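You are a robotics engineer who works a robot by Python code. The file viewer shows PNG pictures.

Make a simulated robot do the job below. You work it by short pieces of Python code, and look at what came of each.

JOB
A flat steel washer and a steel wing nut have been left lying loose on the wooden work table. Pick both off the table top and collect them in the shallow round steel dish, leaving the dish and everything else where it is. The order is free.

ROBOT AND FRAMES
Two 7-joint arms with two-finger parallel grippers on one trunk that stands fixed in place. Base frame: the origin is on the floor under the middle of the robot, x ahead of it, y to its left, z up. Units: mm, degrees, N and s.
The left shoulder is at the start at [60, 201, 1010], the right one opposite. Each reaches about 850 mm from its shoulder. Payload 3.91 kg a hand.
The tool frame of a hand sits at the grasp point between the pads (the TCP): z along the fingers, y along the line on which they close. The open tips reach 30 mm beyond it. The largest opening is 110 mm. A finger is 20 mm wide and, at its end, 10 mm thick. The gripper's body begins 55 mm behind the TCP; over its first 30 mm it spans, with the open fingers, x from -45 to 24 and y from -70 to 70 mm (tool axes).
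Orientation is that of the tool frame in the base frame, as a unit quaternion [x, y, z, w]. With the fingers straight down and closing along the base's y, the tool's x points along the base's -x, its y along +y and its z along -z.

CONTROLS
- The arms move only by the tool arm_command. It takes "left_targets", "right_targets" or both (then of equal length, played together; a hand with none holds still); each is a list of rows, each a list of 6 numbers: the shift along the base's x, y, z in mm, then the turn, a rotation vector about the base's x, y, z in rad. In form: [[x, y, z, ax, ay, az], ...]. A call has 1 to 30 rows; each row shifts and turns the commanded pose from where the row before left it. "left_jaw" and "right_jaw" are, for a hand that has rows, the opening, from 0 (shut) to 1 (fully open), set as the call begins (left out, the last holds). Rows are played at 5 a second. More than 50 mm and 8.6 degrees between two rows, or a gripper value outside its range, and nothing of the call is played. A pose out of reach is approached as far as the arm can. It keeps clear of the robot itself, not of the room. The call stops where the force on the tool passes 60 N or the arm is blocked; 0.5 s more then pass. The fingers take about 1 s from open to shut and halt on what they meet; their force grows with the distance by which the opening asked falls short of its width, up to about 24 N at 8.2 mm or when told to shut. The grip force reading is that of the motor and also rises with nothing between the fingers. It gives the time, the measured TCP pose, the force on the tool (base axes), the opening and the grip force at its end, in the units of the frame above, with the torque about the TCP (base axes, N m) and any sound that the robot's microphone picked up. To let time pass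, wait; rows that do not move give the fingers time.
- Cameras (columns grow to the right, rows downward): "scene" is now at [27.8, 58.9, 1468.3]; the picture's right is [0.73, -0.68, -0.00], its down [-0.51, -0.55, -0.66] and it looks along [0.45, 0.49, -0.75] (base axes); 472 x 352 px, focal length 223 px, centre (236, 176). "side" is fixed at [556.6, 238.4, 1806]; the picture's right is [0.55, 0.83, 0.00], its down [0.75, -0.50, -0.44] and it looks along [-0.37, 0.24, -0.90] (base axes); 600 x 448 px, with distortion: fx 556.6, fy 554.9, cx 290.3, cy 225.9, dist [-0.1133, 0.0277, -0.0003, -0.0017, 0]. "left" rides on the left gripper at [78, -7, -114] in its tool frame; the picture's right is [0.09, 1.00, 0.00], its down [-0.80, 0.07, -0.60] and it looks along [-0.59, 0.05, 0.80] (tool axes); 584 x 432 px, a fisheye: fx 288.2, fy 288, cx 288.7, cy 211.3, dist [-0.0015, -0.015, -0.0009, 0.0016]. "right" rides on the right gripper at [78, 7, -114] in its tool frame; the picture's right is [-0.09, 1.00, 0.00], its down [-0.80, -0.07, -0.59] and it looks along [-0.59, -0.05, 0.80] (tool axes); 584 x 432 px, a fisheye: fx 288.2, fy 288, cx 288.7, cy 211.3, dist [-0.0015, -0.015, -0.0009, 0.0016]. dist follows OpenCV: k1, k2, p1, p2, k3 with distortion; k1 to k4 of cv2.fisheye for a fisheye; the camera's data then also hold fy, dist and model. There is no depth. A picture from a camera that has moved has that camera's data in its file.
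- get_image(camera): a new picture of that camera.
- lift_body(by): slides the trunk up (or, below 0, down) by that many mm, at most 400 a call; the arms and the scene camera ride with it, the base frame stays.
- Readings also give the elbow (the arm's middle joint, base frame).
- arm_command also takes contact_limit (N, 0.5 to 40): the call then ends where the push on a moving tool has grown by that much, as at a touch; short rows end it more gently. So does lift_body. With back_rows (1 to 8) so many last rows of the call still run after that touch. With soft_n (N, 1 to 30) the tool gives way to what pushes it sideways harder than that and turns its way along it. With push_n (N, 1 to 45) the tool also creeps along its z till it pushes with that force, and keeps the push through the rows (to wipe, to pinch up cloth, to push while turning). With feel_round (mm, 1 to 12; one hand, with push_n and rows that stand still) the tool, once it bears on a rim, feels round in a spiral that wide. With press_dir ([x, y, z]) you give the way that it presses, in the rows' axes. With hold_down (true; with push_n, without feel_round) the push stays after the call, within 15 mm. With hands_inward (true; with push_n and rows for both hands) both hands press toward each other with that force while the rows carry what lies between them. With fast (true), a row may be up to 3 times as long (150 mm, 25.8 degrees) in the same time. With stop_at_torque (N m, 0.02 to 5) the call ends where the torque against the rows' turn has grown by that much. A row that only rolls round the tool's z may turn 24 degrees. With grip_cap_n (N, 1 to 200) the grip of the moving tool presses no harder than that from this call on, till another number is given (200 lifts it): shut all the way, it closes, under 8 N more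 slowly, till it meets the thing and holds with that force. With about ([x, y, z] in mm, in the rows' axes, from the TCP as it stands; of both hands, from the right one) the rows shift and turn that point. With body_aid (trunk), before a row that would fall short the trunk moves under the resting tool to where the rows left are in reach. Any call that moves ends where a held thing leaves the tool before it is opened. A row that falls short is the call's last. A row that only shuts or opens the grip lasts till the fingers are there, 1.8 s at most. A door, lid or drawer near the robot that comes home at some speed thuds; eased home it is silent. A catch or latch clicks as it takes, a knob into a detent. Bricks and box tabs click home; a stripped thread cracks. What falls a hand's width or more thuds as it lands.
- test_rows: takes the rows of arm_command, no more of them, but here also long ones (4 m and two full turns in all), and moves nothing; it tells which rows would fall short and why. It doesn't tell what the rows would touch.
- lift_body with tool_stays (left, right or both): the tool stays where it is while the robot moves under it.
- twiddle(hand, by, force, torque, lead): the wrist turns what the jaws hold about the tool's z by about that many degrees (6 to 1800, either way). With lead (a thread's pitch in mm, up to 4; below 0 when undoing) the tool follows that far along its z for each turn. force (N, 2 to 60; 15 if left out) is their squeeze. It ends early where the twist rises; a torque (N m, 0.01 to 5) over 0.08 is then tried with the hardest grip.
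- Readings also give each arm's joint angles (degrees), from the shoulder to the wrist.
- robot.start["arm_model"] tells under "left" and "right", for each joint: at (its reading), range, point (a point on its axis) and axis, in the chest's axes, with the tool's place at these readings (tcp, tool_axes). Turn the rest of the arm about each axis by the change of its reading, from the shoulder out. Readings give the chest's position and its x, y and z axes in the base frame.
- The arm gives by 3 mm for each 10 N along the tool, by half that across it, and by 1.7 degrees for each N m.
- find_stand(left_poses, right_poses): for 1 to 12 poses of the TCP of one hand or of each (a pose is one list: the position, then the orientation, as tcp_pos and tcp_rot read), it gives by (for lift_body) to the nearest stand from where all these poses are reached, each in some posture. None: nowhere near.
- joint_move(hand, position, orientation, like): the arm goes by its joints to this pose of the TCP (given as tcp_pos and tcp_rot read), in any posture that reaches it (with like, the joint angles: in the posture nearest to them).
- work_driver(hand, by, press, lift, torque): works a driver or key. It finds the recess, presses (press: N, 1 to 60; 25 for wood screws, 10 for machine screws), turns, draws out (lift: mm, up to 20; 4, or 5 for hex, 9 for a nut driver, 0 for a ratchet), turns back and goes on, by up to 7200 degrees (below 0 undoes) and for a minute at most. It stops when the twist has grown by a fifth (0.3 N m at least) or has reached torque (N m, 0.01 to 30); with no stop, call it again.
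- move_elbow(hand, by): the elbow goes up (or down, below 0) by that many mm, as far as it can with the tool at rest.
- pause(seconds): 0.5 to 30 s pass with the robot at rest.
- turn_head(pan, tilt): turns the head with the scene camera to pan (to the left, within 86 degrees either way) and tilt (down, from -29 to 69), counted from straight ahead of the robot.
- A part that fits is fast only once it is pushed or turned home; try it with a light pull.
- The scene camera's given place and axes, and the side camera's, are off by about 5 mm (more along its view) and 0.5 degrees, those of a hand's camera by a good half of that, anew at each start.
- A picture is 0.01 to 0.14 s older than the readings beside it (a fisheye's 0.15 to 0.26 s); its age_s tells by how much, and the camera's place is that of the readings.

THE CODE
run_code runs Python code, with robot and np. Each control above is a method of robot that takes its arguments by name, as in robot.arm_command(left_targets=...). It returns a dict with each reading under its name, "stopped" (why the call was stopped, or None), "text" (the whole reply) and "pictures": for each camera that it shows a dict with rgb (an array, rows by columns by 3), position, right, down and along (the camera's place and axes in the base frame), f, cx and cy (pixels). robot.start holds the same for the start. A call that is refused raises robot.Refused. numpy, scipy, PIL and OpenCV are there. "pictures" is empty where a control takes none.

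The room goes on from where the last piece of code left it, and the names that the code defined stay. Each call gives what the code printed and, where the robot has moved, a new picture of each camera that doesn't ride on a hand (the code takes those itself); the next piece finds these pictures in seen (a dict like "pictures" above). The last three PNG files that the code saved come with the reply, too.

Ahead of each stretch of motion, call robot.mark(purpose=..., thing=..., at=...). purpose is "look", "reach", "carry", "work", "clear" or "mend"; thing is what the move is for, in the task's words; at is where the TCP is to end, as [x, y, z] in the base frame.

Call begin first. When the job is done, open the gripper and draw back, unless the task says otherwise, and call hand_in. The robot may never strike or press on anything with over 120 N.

Request:
begin()

```text
The code runs in /workdir/runs/start0.
t: 0.0
left_tcp_pos: [149.8, 468.8, 1149.0]
left_tcp_rot: [0.0, 1.0, 0.001, 0.0]
left_ft_force: [0.8, -0.8, -0.5]
left_ft_torque: [0.01, -0.01, 0.0]
left_grip_width: 109.9
left_gripper_force: 0.1
left_joint angles: [50.7, -23.4, -3.1, 94.0, -12.9, 92.8, -56.3]
left_elbow: [-23.0, 207.4, 1337.4]
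right_tcp_pos: [445.6, 7.9, 1151.8]
right_tcp_rot: [-0.001, 1.0, 0.0, -0.001]
right_ft_force: [-0.2, -0.7, -0.3]
right_ft_torque: [-0.02, 0.0, -0.01]
right_grip_width: 110.2
right_gripper_force: 0.1
right_joint angles: [-35.1, 33.5, 8.1, 61.8, -19.4, 98.4, 41.8]
right_elbow: [214.7, -199.0, 1313.4]
trunk travel left (down, up): [-454.0, 136.0]
chest position: [2.3, -0.4, 1009.8]
chest axes: [[1.0, -0.0002, -0.0018], [0.0002, 1.0, 0.0001], [0.0018, -0.0001, 1.0]]
head pan, tilt: [47.0, 48.3]
at 0 s; pictures: scene, side
```

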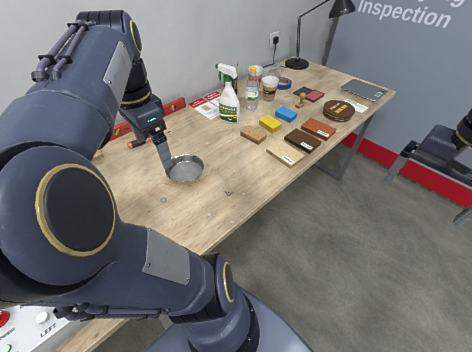

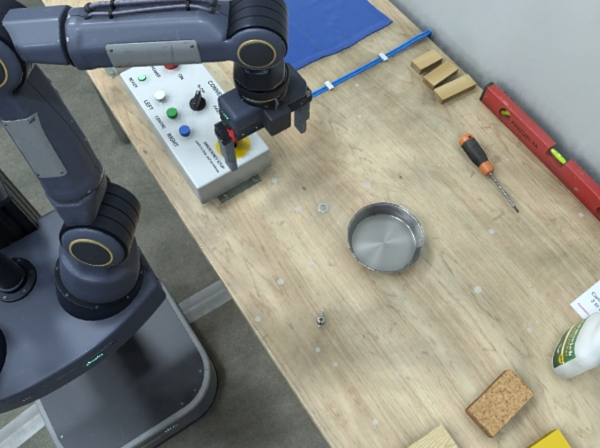

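```python
from PIL import Image
import cv2
print(robot.start.keys())
P=robot.start['pictures']
for k,v in P.items():
    print(k,{a:b for a,b in v.items() if a!='rgb'})
r=robot.get_image(camera='left')
L0=r['pictures']['left']
print({a:b for a,b in L0.items() if a!='rgb'})
Image.fromarray(L0['rgb']).resize((1168,864),Image.LANCZOS).save('l0.png')
Image.fromarray(P['side']['rgb']).crop((250,160,450,370)).resize((1000,1050),Image.LANCZOS).save('s0.png')
Image.fromarray(P['scene']['rgb']).crop((130,130,270,240)).resize((1120,880),Image.LANCZOS).save('c0.png')
print(robot.start['arm_model'])
```

```text
dict_keys(['stopped', 'text', 't', 'left_tcp_pos', 'left_tcp_rot', 'left_ft_force', 'left_ft_torque', 'left_grip_width', 'left_gripper_force', 'left_joint angles', 'left_elbow', 'right_tcp_pos', 'right_tcp_rot', 'right_ft_force', 'right_ft_torque', 'right_grip_width', 'right_gripper_force', 'right_joint angles', 'right_elbow', 'trunk travel left (down, up)', 'chest position', 'chest axes', 'head pan, tilt', 'pictures', 'arm_model'])
scene {'position': array([  27.8,   58.9, 1468.3]), 'right': array([ 0.7307, -0.6827, -0.0014]), 'down': array([-0.5112, -0.5457, -0.664 ]), 'along': array([ 0.4525,  0.4858, -0.7478]), 'f': 222.7, 'cx': 236.0, 'cy': 176.0, 'age_s': 0.045}
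right {'position': array([ 367.1,   15.6, 1265.6]), 'right': array([0.0895, 0.996 , 0.0016]), 'down': array([ 0.8019, -0.073 ,  0.593 ]), 'along': array([ 0.5907, -0.0518, -0.8052]), 'f': 288.2, 'cx': 288.7, 'cy': 211.3, 'fy': 288.0, 'dist': array([-0.0015, -0.015 , -0.0009,  0.0016]), 'model': 'fisheye', 'age_s': 0.195}
left {'position': array([  72.7,  462.9, 1261.8]), 'right': array([-8.710e-02,  9.962e-01,  6.000e-04]), 'down': array([0.8019, 0.0698, 0.5934]), 'along': array([ 0.5911,  0.0522, -0.8049]), 'f': 288.2, 'cx': 288.7, 'cy': 211.3, 'fy': 288.0, 'dist': array([-0.0015, -0.015 , -0.0009,  0.0016]), 'model': 'fisheye', 'age_s': 0.196}
side {'position': array([ 556.6,  238.4, 1806. ]), 'right': array([0.5515, 0.8342, 0.    ]), 'down': array([ 0.7497, -0.4956, -0.4385]), 'along': array([-0.3658,  0.2418, -0.8987]), 'f': 556.6, 'cx': 290.3, 'cy': 225.9, 'fy': 554.9, 'dist': array([-0.1133,  0.0277, -0.0003, -0.0017,  0.    ]), 'model': 'radial', 'age_s': 0.02}
{'position': array([  72.7,  462.9, 1261.8]), 'right': array([-8.710e-02,  9.962e-01,  6.000e-04]), 'down': array([0.8019, 0.0698, 0.5934]), 'along': array([ 0.5911,  0.0522, -0.8049]), 'f': 288.2, 'cx': 288.7, 'cy': 211.3, 'fy': 288.0, 'dist': array([-0.0015, -0.015 , -0.0009,  0.0016]), 'model': 'fisheye', 'age_s': 0.196}
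{'left': {'at': [50.71, -23.44, -3.11, 94.04, -12.91, 92.82, -56.27], 'range': [[-129.0, 129.0], [-84.0, 118.0], [-147.0, 147.0], [2.0, 152.0], [-164.0, 164.0], [-115.0, 115.0], [-172.0, 172.0]], 'point': [[58.5, 146.3, -151.0], [58.2, 201.5, 0.2], [32.5, 204.1, 98.2], [-27.5, 210.2, 327.0], [27.8, 293.1, 332.1], [145.5, 469.3, 342.8], [145.7, 469.3, 272.8]], 'axis': [[-0.0017, 0.343, 0.9393], [-0.7736, 0.5948, -0.2186], [0.2536, -0.0256, -0.967], [-0.8039, 0.5504, -0.2254], [-0.5545, -0.8307, -0.0506], [-0.8317, 0.5553, -0.0022], [-0.0026, 0.0001, 1.0]], 'slides': [False, False, False, False, False, False, False], 'tcp': [146.0, 469.3, 137.8], 'tool_axes': [[-1.0, 0.0, -0.0026], [0.0, 1.0, -0.0001], [0.0026, -0.0001, -1.0]]}, 'right': {'at': [-35.07, 33.53, 8.08, 61.78, -19.37, 98.42, 41.76], 'range': [[-129.0, 129.0], [-84.0, 118.0], [-147.0, 147.0], [2.0, 152.0], [-164.0, 164.0], [-115.0, 115.0], [-172.0, 172.0]], 'point': [[58.5, -146.1, -151.0], [58.2, -201.3, 0.2], [103.9, -200.0, 90.7], [210.4, -197.1, 302.0], [284.1, -131.3, 316.8], [440.6, 8.4, 348.2], [440.7, 8.4, 278.2]], 'axis': [[0.0017, 0.3428, -0.9394], [-0.575, 0.7689, 0.2795], [0.4505, 0.0123, 0.8927], [-0.6654, 0.6714, 0.3265], [0.7375, 0.6588, 0.1484], [-0.666, 0.7459, -0.0016], [0.0025, 0.0001, -1.0]], 'slides': [False, False, False, False, False, False, False], 'tcp': [441.1, 8.5, 143.2], 'tool_axes': [[-1.0, -0.0001, -0.0025], [-0.0001, 1.0, 0.0001], [0.0025, 0.0001, -1.0]]}}
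at 0 s; pictures: l0.png, s0.png, c0.png
```

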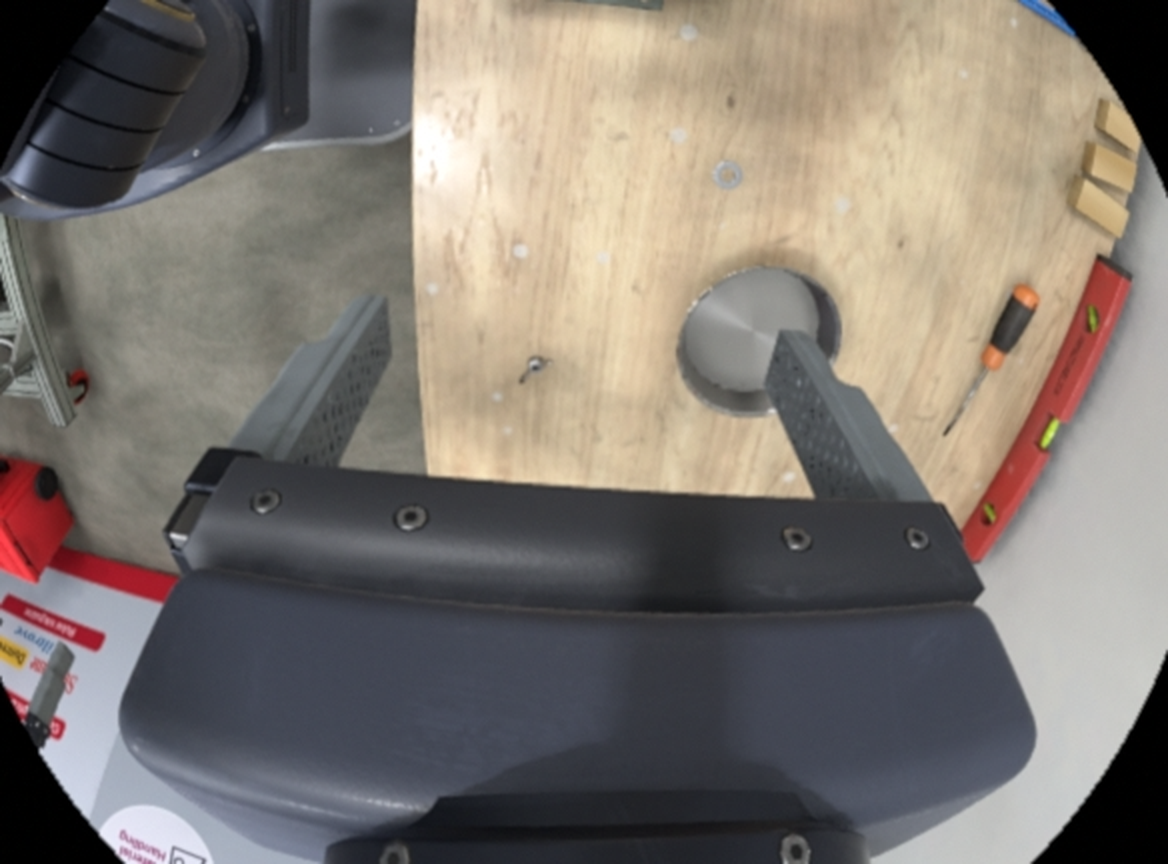

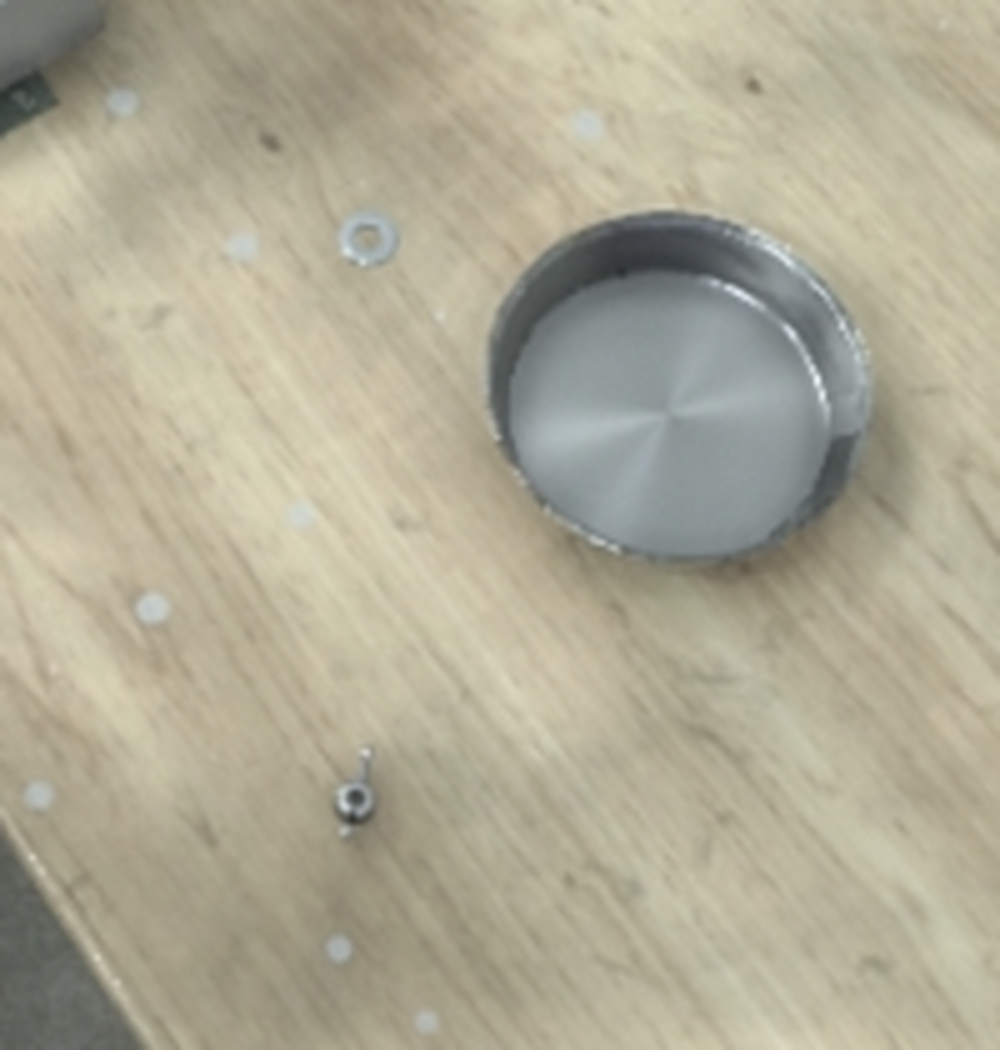

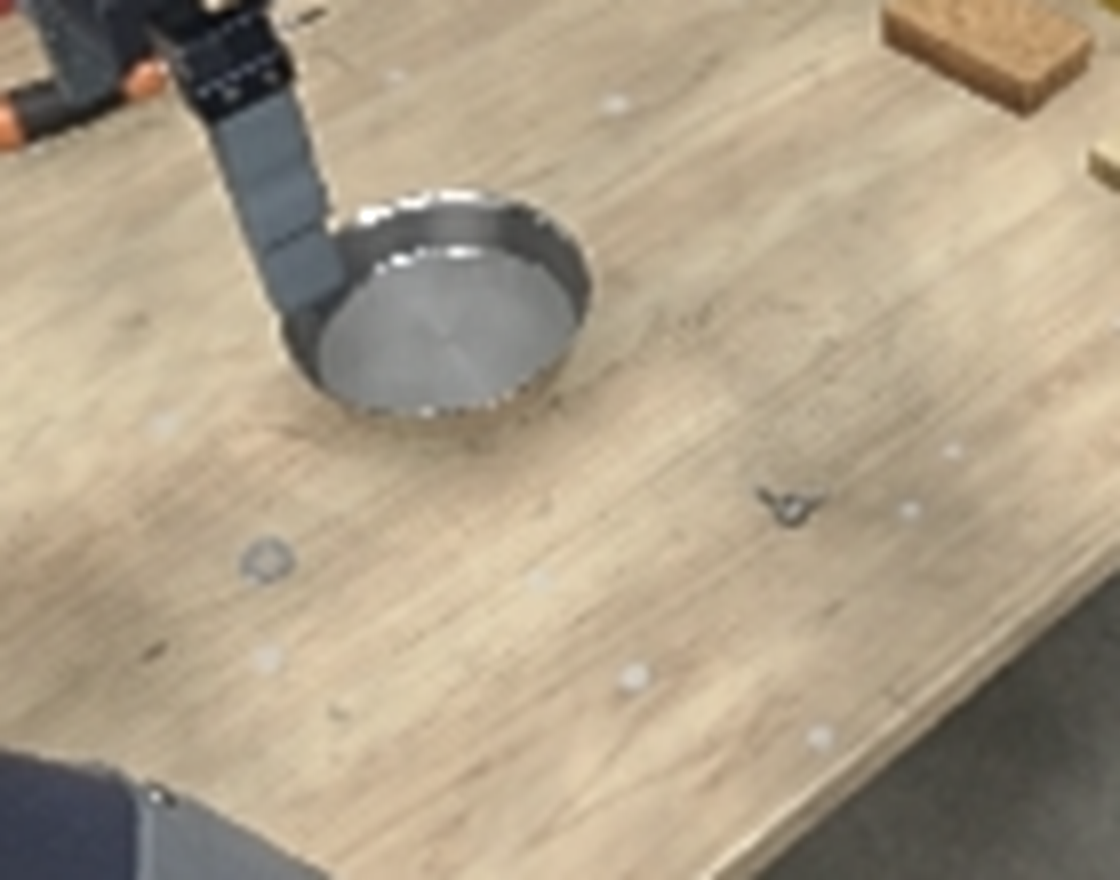

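```python
def ray(c,u,v):
    K=np.array([[c['f'],0,c['cx']],[0,c.get('fy',c['f']),c['cy']],[0,0,1.]])
    p=np.array([[[u,v]]],float)
    m=c.get('model')
    if m=='fisheye':
        q=cv2.fisheye.undistortPoints(p,K,np.array(c['dist'],float))[0,0]
    elif m=='radial':
        q=cv2.undistortPoints(p,K,np.array(c['dist'],float))[0,0]
    else:
        q=np.array([(u-c['cx'])/c['f'],(v-c['cy'])/c['f']])
    d=q[0]*np.array(c['right'])+q[1]*np.array(c['down'])+np.array(c['along'])
    return np.array(c['position'],float),d/np.linalg.norm(d)
def proj(c,X):
    X=np.atleast_2d(np.array(X,float))-np.array(c['position'])
    Xc=np.stack([X@np.array(c['right']),X@np.array(c['down']),X@np.array(c['along'])],1)
    K=np.array([[c['f'],0,c['cx']],[0,c.get('fy',c['f']),c['cy']],[0,0,1.]])
    m=c.get('model')
    if m=='fisheye':
        return cv2.fisheye.projectPoints(Xc[None],np.zeros(3),np.zeros(3),K,np.array(c['dist'],float))[0][0]
    return cv2.projectPoints(Xc,np.zeros(3),np.zeros(3),K,np.array(c.get('dist',np.zeros(5)),float))[0][:,0]
def tri(rs):
    A=np.zeros((3,3));b=np.zeros(3)
    for o,d in rs:
        M=np.eye(3)-np.outer(d,d);A+=M;b+=M@o
    X=np.linalg.solve(A,b)
    return X,[round(float(np.linalg.norm(np.cross(X-o,d))),1) for o,d in rs]
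def onz(c,u,v,z):
    o,d=ray(c,u,v);return o+d*(z-o[2])/d[2]
S=P['side'];C=P['scene']
s=lambda u,v:(250+u/5-.5,160+v/5-.5)
c_=lambda u,v:(130+u/8-.5,130+v/8-.5)
l=lambda u,v:(u/2-.5,v/2-.5)
pts={'washer':((368,239),(267,561),(727,174)),'nut':((355,800),(790,510),(535,364)),
'dishc':((672,412),(443,337),(758,331)),
'd1':((152,608),(635,677),(520,251)),'d2':((38,795),(820,738),(432,289)),'d3':((338,949),(910,510),(497,397)),'d4':((243,247),(267,660),(678,134)),'d5':((588,126),(163,425),(842,205)),'d6':((427,1022),(953,451),(508,430))}
for k,(a,b,c) in pts.items():
    rs=[ray(S,*s(*a)),ray(C,*c_(*b)),ray(L0,*l(*c))]
    X,e=tri(rs);print(k,X.round(1),e,tri([rs[0],rs[2]])[0].round(1),tri([rs[1],rs[2]])[0].round(1))
```

```text
washer [152.6 586.7 807.6] [1.2, 3.3, 3.0] [150.6 588.1 804.6] [154.1 590.1 801.8]
nut [344.1 446.  808.5] [1.7, 3.7, 2.3] [342.3 447.  807.5] [347.9 447.1 802.6]
dishc [285.5 639.4 817.2] [1.8, 3.8, 3.5] [283.7 640.7 815.6] [291.7 647.8 804.8]
d1 [237.5 426.9 803.6] [1.6, 3.4, 2.5] [235.8 427.7 802. ] [240.  428.3 798.2]
d2 [276.5 350.7 803. ] [1.8, 3.2, 2.1] [274.9 351.6 802.5] [279.5 351.2 797.6]
d3 [386.4 410.2 804.4] [1.9, 4.2, 2.7] [384.4 411.3 803.1] [391.6 411.4 797.3]
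d4 [126.1 543.5 803.6] [1.3, 3.0, 2.6] [124.2 544.6 801. ] [127.1 546.  798.7]
d5 [159.1 693.4 806.8] [0.9, 2.6, 2.1] [157.9 694.3 806.4] [161.2 699.6 798.2]
d6 [426.2 421.6 803.8] [1.9, 4.4, 2.8] [424.1 422.8 802.3] [431.9 422.9 796.6]
at 0 s; pictures: none, as the robot has not moved
```

```python
from scipy.spatial.transform import Rotation as R, Slerp
print('wing a',tri([ray(S,*s(367,752)),ray(C,*c_(760,490)),ray(L0,*l(551,361))]))
print('wing b',tri([ray(S,*s(345,833)),ray(C,*c_(822,495)),ray(L0,*l(520,381))]))
print('washer d',np.linalg.norm(onz(S,*s(338,239),804)-onz(S,*s(398,239),804)),np.linalg.norm(onz(L0,*l(712,174),804)-onz(L0,*l(742,174),804)))
for z in (830,840,850):
    for cam,f,pp in((S,s,[(487,370),(668,211),(872,390),(690,562),(560,520),(800,260)]),(L0,l,[(678,350),(765,265),(841,325),(745,416)]),(C,c_,[(450,190),(594,285),(420,414),(283,330)])):
        Q=np.array([onz(cam,*f(*p),z)[:2] for p in pp])
        a=np.linalg.lstsq(np.c_[2*Q,np.ones(len(Q))],(Q**2).sum(1),rcond=None)[0]
        print(z,a[:2].round(1),np.sqrt(a[2]+a[0]**2+a[1]**2).round(1))
print('box corner',onz(S,260,180,802),onz(S,270,166,802),onz(S,203,203,802))
print(robot.test_rows(left_targets=[[1,119,-250,0,0,0],[0,0,-68,0,0,0],[0,0,70,0,0,0],[135,55,0,0,0,0],[0,0,-55,0,0,0],[0,0,55,0,0,0],[58,-195,0,0,0,0.8],[0,0,-68,0,0,0]])['text'])
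Image.fromarray(L0['rgb']).crop((240,155,300,215)).resize((900,900),Image.BICUBIC).save('l0.png')
```

```text
wing a (array([334.80377846, 458.79975995, 818.63816036]), [2.7, 5.8, 3.9])
wing b (array([354.74269443, 433.80907853, 821.85610077]), [1.1, 2.8, 1.9])
washer d 24.485015327896765 25.042857800589367
830 [279.3 643. ] 75.4
830 [291.  644.7] 76.2
830 [298.9 651.5] 77.1
840 [282.1 638.8] 74.6
840 [285.9 640.5] 74.4
840 [294.6 642.2] 75.9
850 [285.  634.7] 73.9
850 [280.8 636.3] 72.7
850 [290.4 632.9] 74.7
box corner [ 23.50896302 514.77027009 802.        ] [  5.88808116 550.83764204 802.        ] [  5.33171843 387.9675735  802.        ]
every row is in reach
at 0 s; pictures: scene, side, l0.png
```

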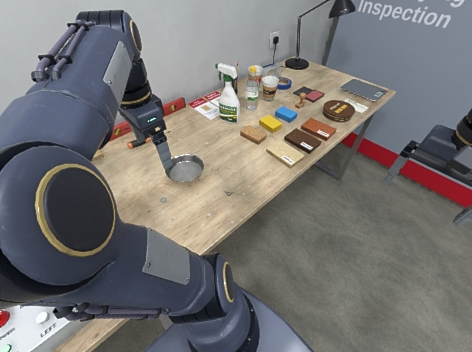

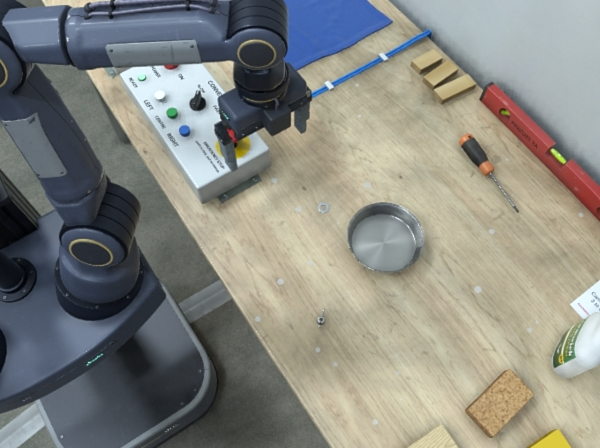

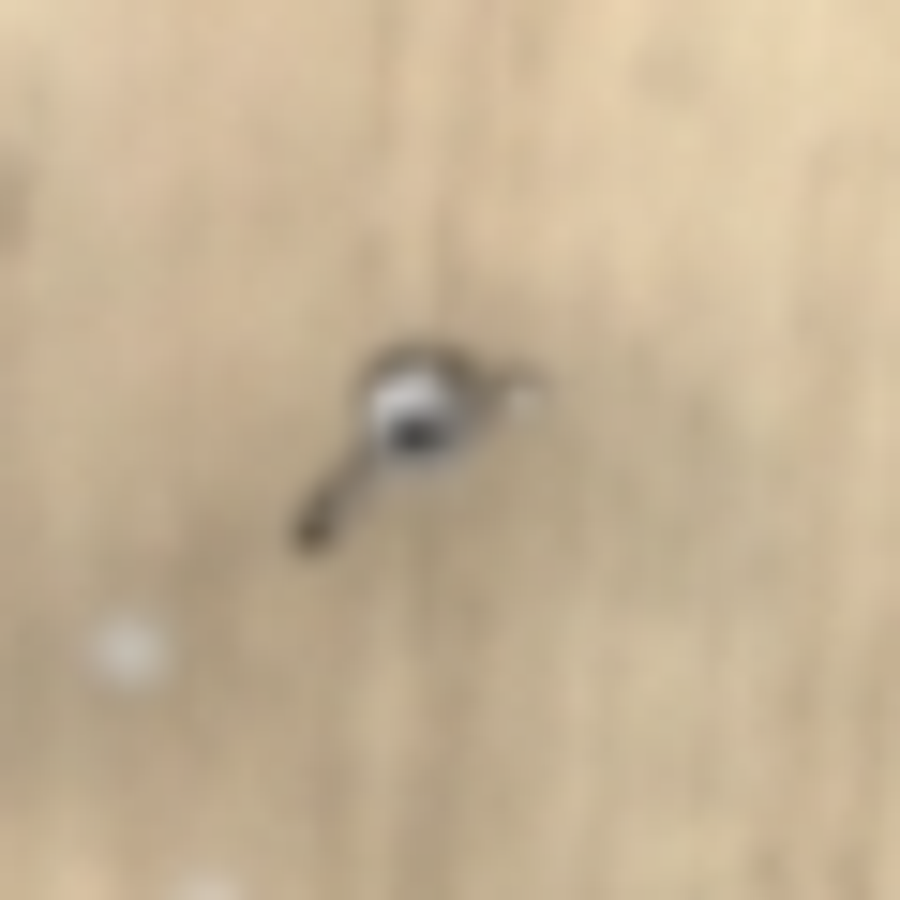

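```python
st=dict(robot.start)
def show(r):
    print('stopped:',r['stopped'],'t',r['t'],'pos',r['left_tcp_pos'],'rot',r['left_tcp_rot'],'F',r['left_ft_force'],'T',r['left_ft_torque'],'w',r['left_grip_width'],'gf',r['left_gripper_force'])
    for ln in r['text'].splitlines():
        if 'sound' in ln.lower() or 'heard' in ln.lower(): print(ln)
def cmd(rows,**k):
    global st
    st=robot.arm_command(left_targets=[[float(x) for x in r] for r in rows],**k);show(st);return st
R0=R.from_quat([0,1,0,0])
def Ryaw(a): return R.from_euler('z',a,degrees=True)*R0
def path(ctrl,Rt,n,turn=(0,1)):
    # Bezier from the present pose through control points, eased
    from math import comb
    Pn=np.array([st['left_tcp_pos']]+list(ctrl),float);m=len(Pn)-1
    tt=np.linspace(0,1,400)
    B=sum(comb(m,i)*((1-tt)**(m-i)*tt**i)[:,None]*Pn[i] for i in range(m+1))
    sl=np.r_[0,np.cumsum(np.linalg.norm(np.diff(B,axis=0),axis=1))];sl/=sl[-1]
    u=np.linspace(0,1,n+1);e=0.75*(1-np.cos(np.pi*u))/2+0.25*u
    X=np.stack([np.interp(e,sl,B[:,i]) for i in range(3)],1)
    rv=(Rt*R.from_quat(st['left_tcp_rot']).inv()).as_rotvec()
    g=np.clip((e-turn[0])/(turn[1]-turn[0]),0,1)
    return np.c_[np.diff(X,axis=0),np.diff(g)[:,None]*rv]
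def pic(name,box=None,k=2):
    c=robot.get_image(camera='left')['pictures']['left']
    im=Image.fromarray(c['rgb'])
    if box: im=im.crop(box)
    im.resize((im.width*k,im.height*k),Image.LANCZOS).save(name);return c
robot.mark(purpose='reach',thing='flat steel washer',at=[151,588,833])
cmd(path([[151,588,1020],[151,588,872]],Ryaw(0),12),left_jaw=0.4)
L1=pic('l1.png')
print(st['text'])
```

```text
stopped: None t 3.4 pos [151.7, 587.7, 869.6] rot [0.0, 1.0, 0.0, -0.001] F [-0.4, -0.2, 0.4] T [0.0, 0.01, 0.0] w 43.7 gf 0.1
t: 3.4
left_tcp_pos: [151.7, 587.7, 869.6]
left_tcp_rot: [0.0, 1.0, 0.0, -0.001]
left_ft_force: [-0.4, -0.2, 0.4]
left_ft_torque: [0.0, 0.01, 0.0]
left_grip_width: 43.7
left_gripper_force: 0.1
left_joint angles: [56.8, 13.1, -21.6, 103.6, 0.4, 44.8, -77.3]
left_elbow: [99.4, 374.3, 1299.7]
right_tcp_pos: [445.8, 8.4, 1151.5]
right_tcp_rot: [-0.001, 1.0, 0.0, -0.001]
right_ft_force: [0.0, 0.2, -0.2]
right_ft_torque: [0.01, 0.03, -0.02]
right_grip_width: 110.2
right_gripper_force: 0.0
right_joint angles: [-35.0, 33.5, 8.1, 61.8, -19.3, 98.4, 41.8]
right_elbow: [214.7, -199.0, 1313.4]
left joints allow a turn about the tool's z of: [100.0, -300.0]
trunk travel left (down, up): [-454.0, 136.0]
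chest position: [2.7, 0.4, 1010.8]
chest axes: [[1.0, 0.0, -0.0021], [0.0, 1.0, -0.0003], [0.0021, 0.0003, 1.0]]
head pan, tilt: [47.0, 48.3]
at 3 s; pictures: scene, side, l1.png
```

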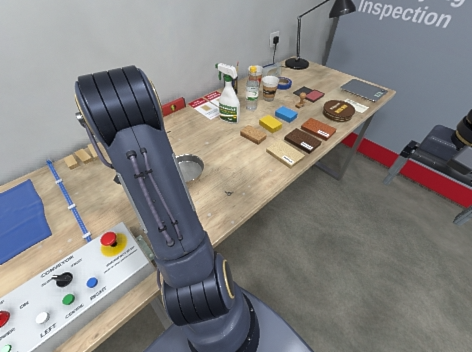

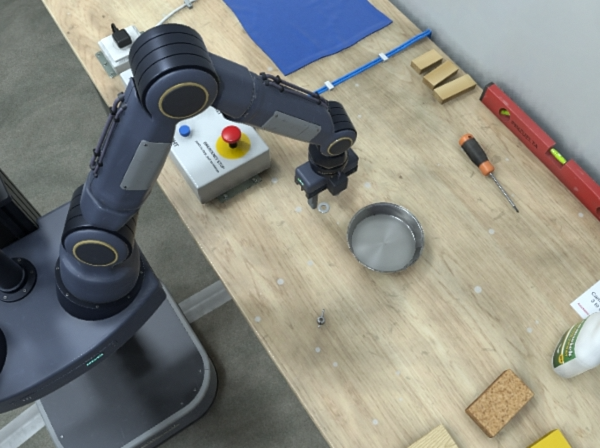

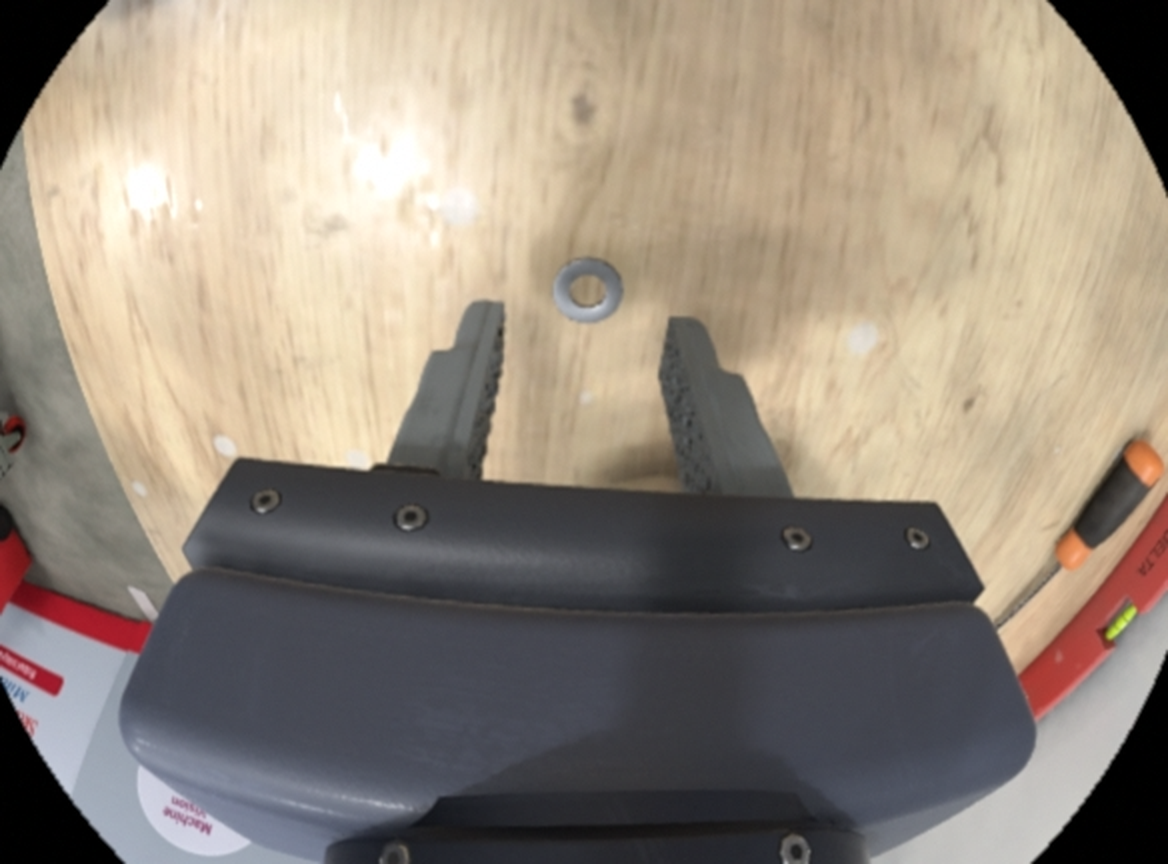

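```python
print(tri([ray(L1,*l(588,290)),ray(L0,*l(727,174))]),tri([ray(L1,*l(588,290)),ray(S,*s(368,239))]))
for z in (798,802,806):
    print(z,onz(L1,*l(588,290),z).round(1),np.linalg.norm(onz(L1,*l(553,288),z)-onz(L1,*l(623,292),z)))
for nm,a,b in (('d1',(225,446),(520,251)),('d5',(863,338),(842,205)),('d4',(458,206),(678,134)),('knot',(582,107),(731,102))):
    print(nm,tri([ray(L1,*l(*a)),ray(L0,*l(*b))]))
p=np.array(st['left_tcp_pos'])
im=cv2.resize(L1['rgb'][100:260,190:400],None,fx=6,fy=6,interpolation=cv2.INTER_CUBIC)
for sy in(-1,1):
    for dx in(-10,10):
        for dy in (21.85,31.85):
            u,v=proj(L1,p+[dx,sy*dy,-30])[0]
            cv2.circle(im,(int((u+.5-190)*6),int((v+.5-100)*6)),3,(255,0,0),-1)
Image.fromarray(im).save('l1.png')
print(L1['position'])
```

```text
(array([152.25492462, 591.47400341, 799.48227875]), [0.9, 0.9]) (array([150.49507973, 589.75089683, 802.95585514]), [2.3, 2.3])
798 [153.5 592.2 798. ] 24.493247952435567
802 [151.8 592.  802. ] 23.967923599568312
806 [150.2 591.8 806. ] 23.442599246701054
d1 (array([236.77740411, 428.66542634, 801.0852171 ]), [0.4, 0.4])
d5 (array([158.47517129, 698.91667681, 801.28896749]), [1.0, 1.0])
d4 (array([125.16552995, 546.34629322, 798.78461057]), [0.5, 0.5])
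knot (array([ 90.7358204 , 584.46585625, 798.36896498]), [0.5, 0.5])
[ 74.6 582.2 984.5]
at 3 s; pictures: l1.png
```

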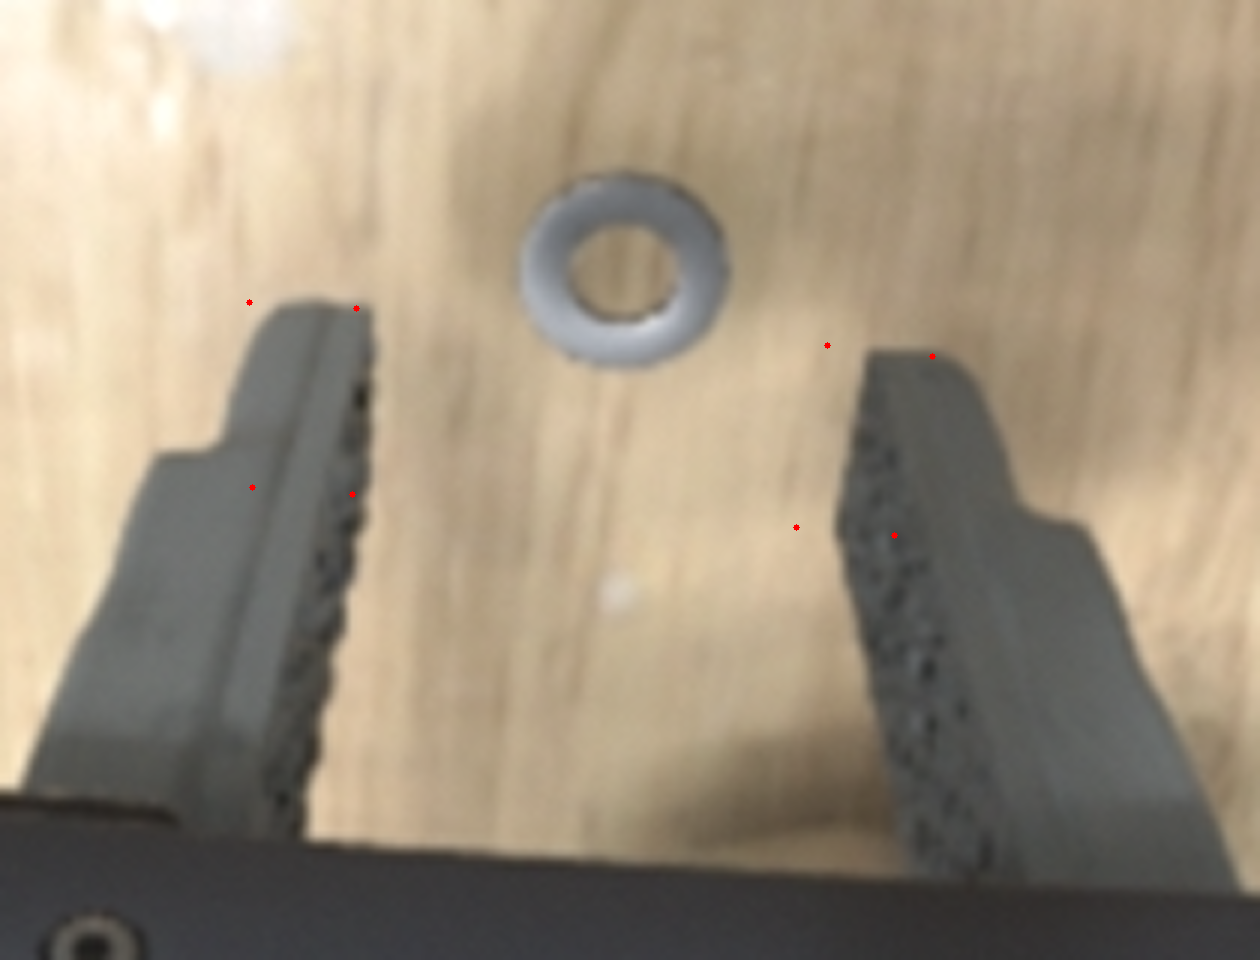

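```python
rows=[[0.2,0.8,-10,0,0,0],[0.1,0.7,-10,0,0,0],[0,0,-8,0,0,0],[0,0,-3,0,0,0],[0,0,-2,0,0,0]]+[[0,0,-1,0,0,0]]*12
cmd(rows,contact_limit=3)
L2=pic('l2.png',(190,100,400,260),6)
```

```text
stopped: stopped in row 15 (left hand): the force on the tool changed by as much as was asked; the commanded pose now lies on the row's line, as far along as the tool got t 7.4 pos [150.7, 590.2, 829.5] rot [0.0, 1.0, 0.001, -0.001] F [-0.3, 1.2, 1.3] T [0.02, -0.03, 0.03] w 43.7 gf 0.2
at 7 s; pictures: scene, side, l2.png
```

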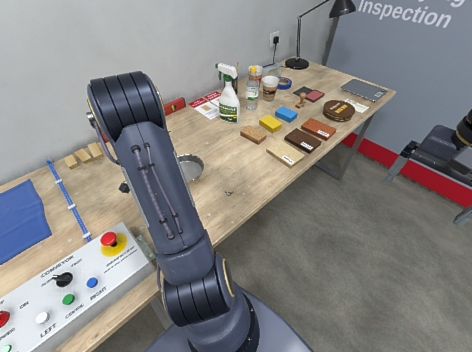

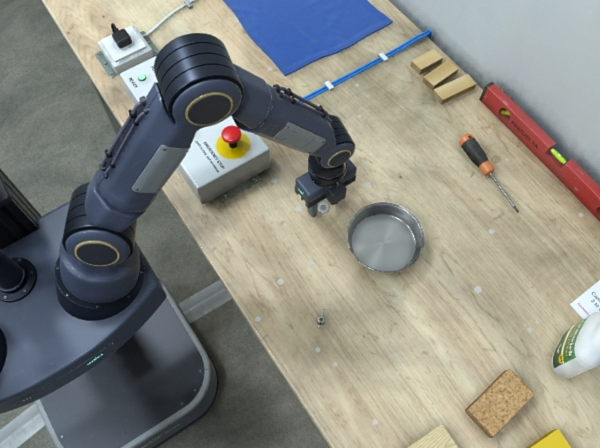

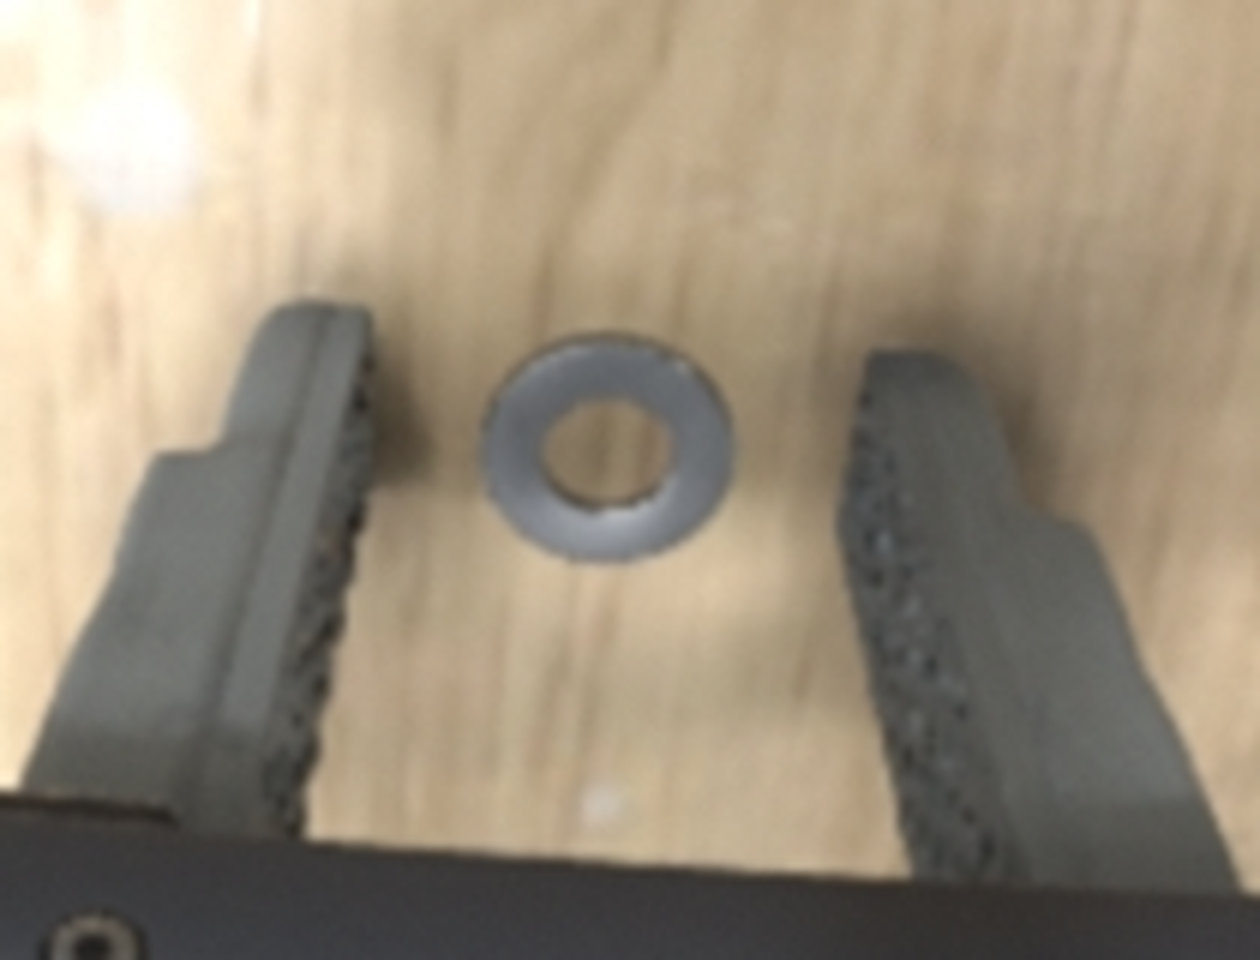

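```python
cmd([[0]*6],left_jaw=0,grip_cap_n=12)
L3=pic('l3.png',(190,100,400,260),6)
```

```text
stopped: None t 9.2 pos [150.8, 589.9, 829.7] rot [0.0, 1.0, -0.001, 0.002] F [0.5, 0.0, 1.6] T [-0.06, -0.03, 0.01] w 22.7 gf 11.5
at 9 s; pictures: scene, side, l3.png
```

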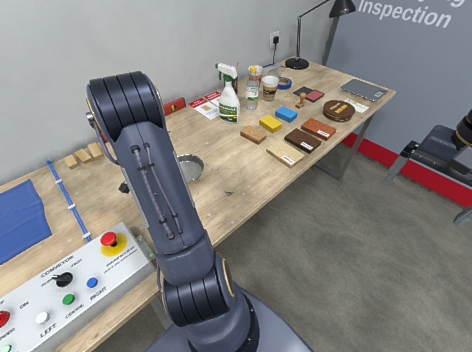

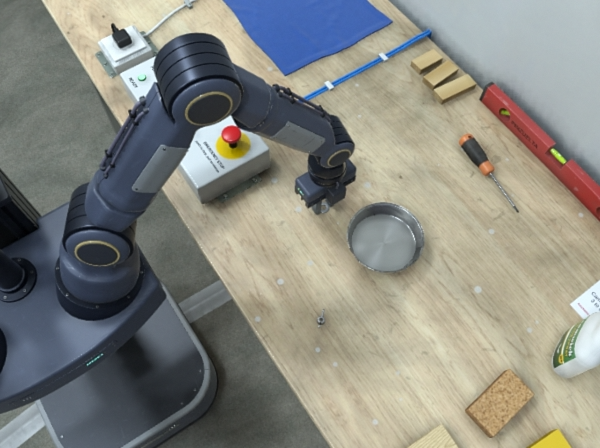

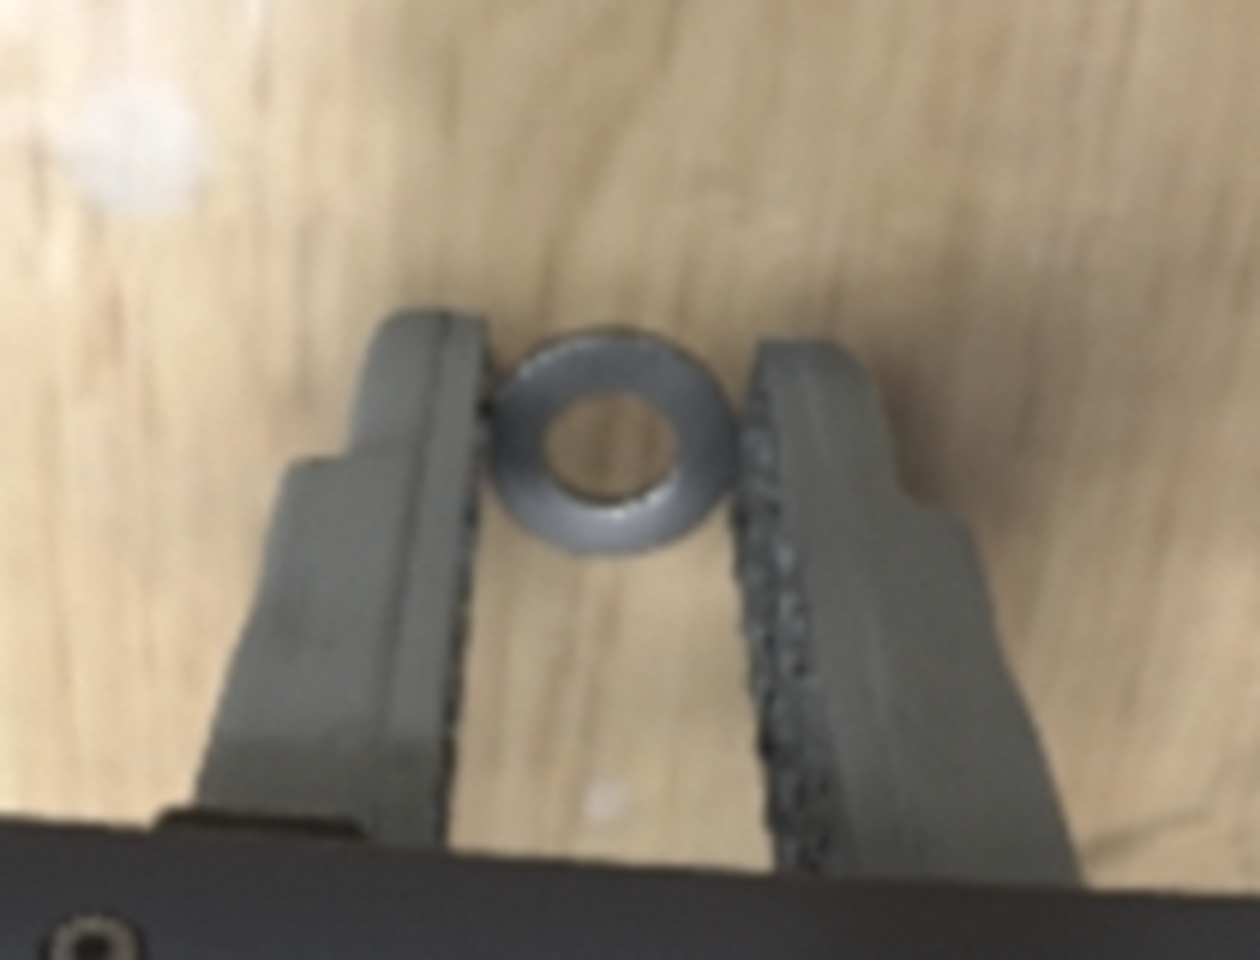

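```python
DC=np.array([285,640.])
def clear(rows,half=30):
    X=np.array(st['left_tcp_pos'])+np.cumsum(np.array(rows)[:,:3],0)
    d=np.linalg.norm(X[:,:2]-DC,axis=1)
    m=abs(d-75)<half
    print(np.c_[X,d].round(0).tolist())
    return (X[m,2]-30-840).min()
rows=path([[151,590,925],[160,595,925],[272,655,935],[272,655,900],[272,655,865]],Ryaw(0),14)
cl=clear(rows);print(cl)
if cl>15:
    robot.mark(purpose='carry',thing='flat steel washer',at=[272,655,833])
    cmd(rows)
    L4=pic('l4.png')
```

```text
[[151.0, 590.0, 836.0, 143.0], [151.0, 590.0, 847.0, 143.0], [152.0, 590.0, 861.0, 142.0], [154.0, 592.0, 879.0, 139.0], [162.0, 596.0, 898.0, 131.0], [177.0, 604.0, 912.0, 113.0], [197.0, 615.0, 918.0, 91.0], [218.0, 626.0, 919.0, 68.0], [238.0, 637.0, 916.0, 47.0], [255.0, 646.0, 908.0, 31.0], [266.0, 652.0, 896.0, 22.0], [271.0, 654.0, 882.0, 20.0], [272.0, 655.0, 871.0, 20.0], [272.0, 655.0, 865.0, 20.0]]
45.657172692804465
stopped: stopped in row 7 (left hand): the held thing left the tool; the commanded pose is now the measured one t 10.8 pos [179.8, 604.1, 911.8] rot [-0.001, 1.0, 0.0, 0.0] F [0.7, 0.1, 0.7] T [-0.04, 0.01, 0.01] w 13.0 gf 0.1
at 11 s; pictures: scene, side, l4.png
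```

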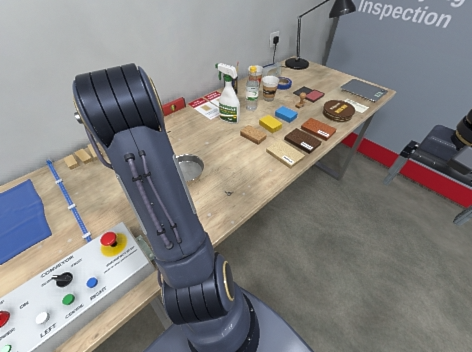

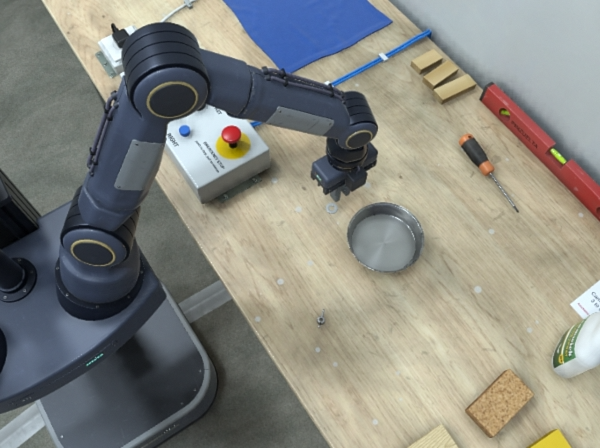

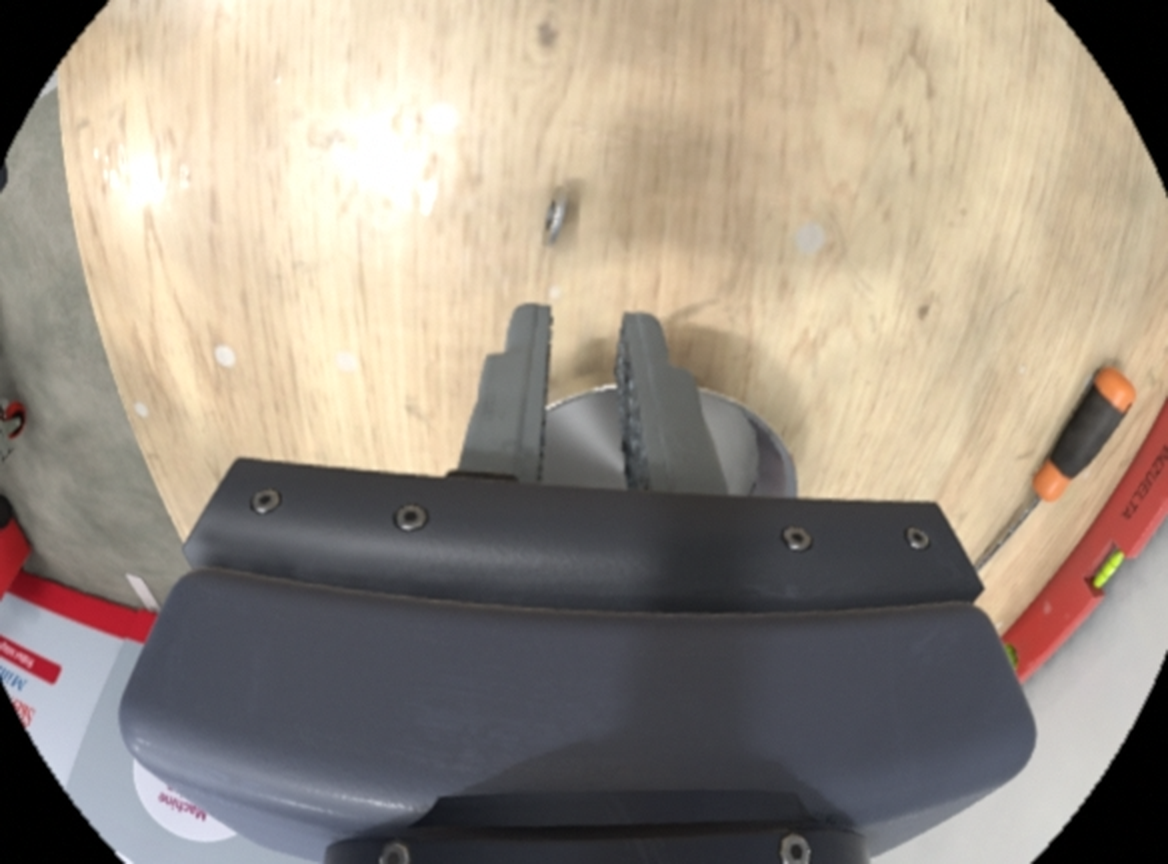

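```python
print(st['text'])
r=robot.get_image(camera='left');print(r['text'])
L5=pic('l5.png')
S5=robot.get_image(camera='side')['pictures']['side']
Image.fromarray(S5['rgb']).crop((250,140,450,300)).resize((1000,800),Image.LANCZOS).save('s5.png')
a=np.hstack([L2['rgb'][140:205,235:345],L3['rgb'][140:205,235:345]])
Image.fromarray(a).resize((a.shape[1]*8,a.shape[0]*8),Image.BICUBIC).save('cmp.png')
```

```text
t: 10.8
left_tcp_pos: [179.8, 604.1, 911.8]
left_tcp_rot: [-0.001, 1.0, 0.0, 0.0]
left_ft_force: [0.7, 0.1, 0.7]
left_ft_torque: [-0.04, 0.01, 0.01]
left_grip_width: 13.0
left_gripper_force: 0.1
left_joint angles: [53.1, 11.4, -20.9, 96.7, -2.2, 53.5, -71.8]
left_elbow: [98.1, 365.2, 1305.1]
right_tcp_pos: [446.5, 8.3, 1150.9]
right_tcp_rot: [-0.001, 1.0, 0.0, -0.001]
right_ft_force: [-0.3, -0.2, 0.0]
right_ft_torque: [-0.03, 0.04, 0.01]
right_grip_width: 110.2
right_gripper_force: 0.0
right_joint angles: [-35.0, 33.5, 8.1, 61.8, -19.3, 98.4, 41.8]
right_elbow: [214.7, -199.0, 1313.4]
left joints allow a turn about the tool's z of: [100.0, -290.0]
trunk travel left (down, up): [-454.0, 136.0]
chest position: [2.9, 0.5, 1010.8]
chest axes: [[1.0, 0.0001, -0.0023], [-0.0001, 1.0, -0.0005], [0.0023, 0.0005, 1.0]]
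head pan, tilt: [47.0, 48.3]
stopped in row 7 (left hand): the held thing left the tool; the commanded pose is now the measured one
taken
at 11 s; pictures: l5.png, s5.png, cmp.png
```

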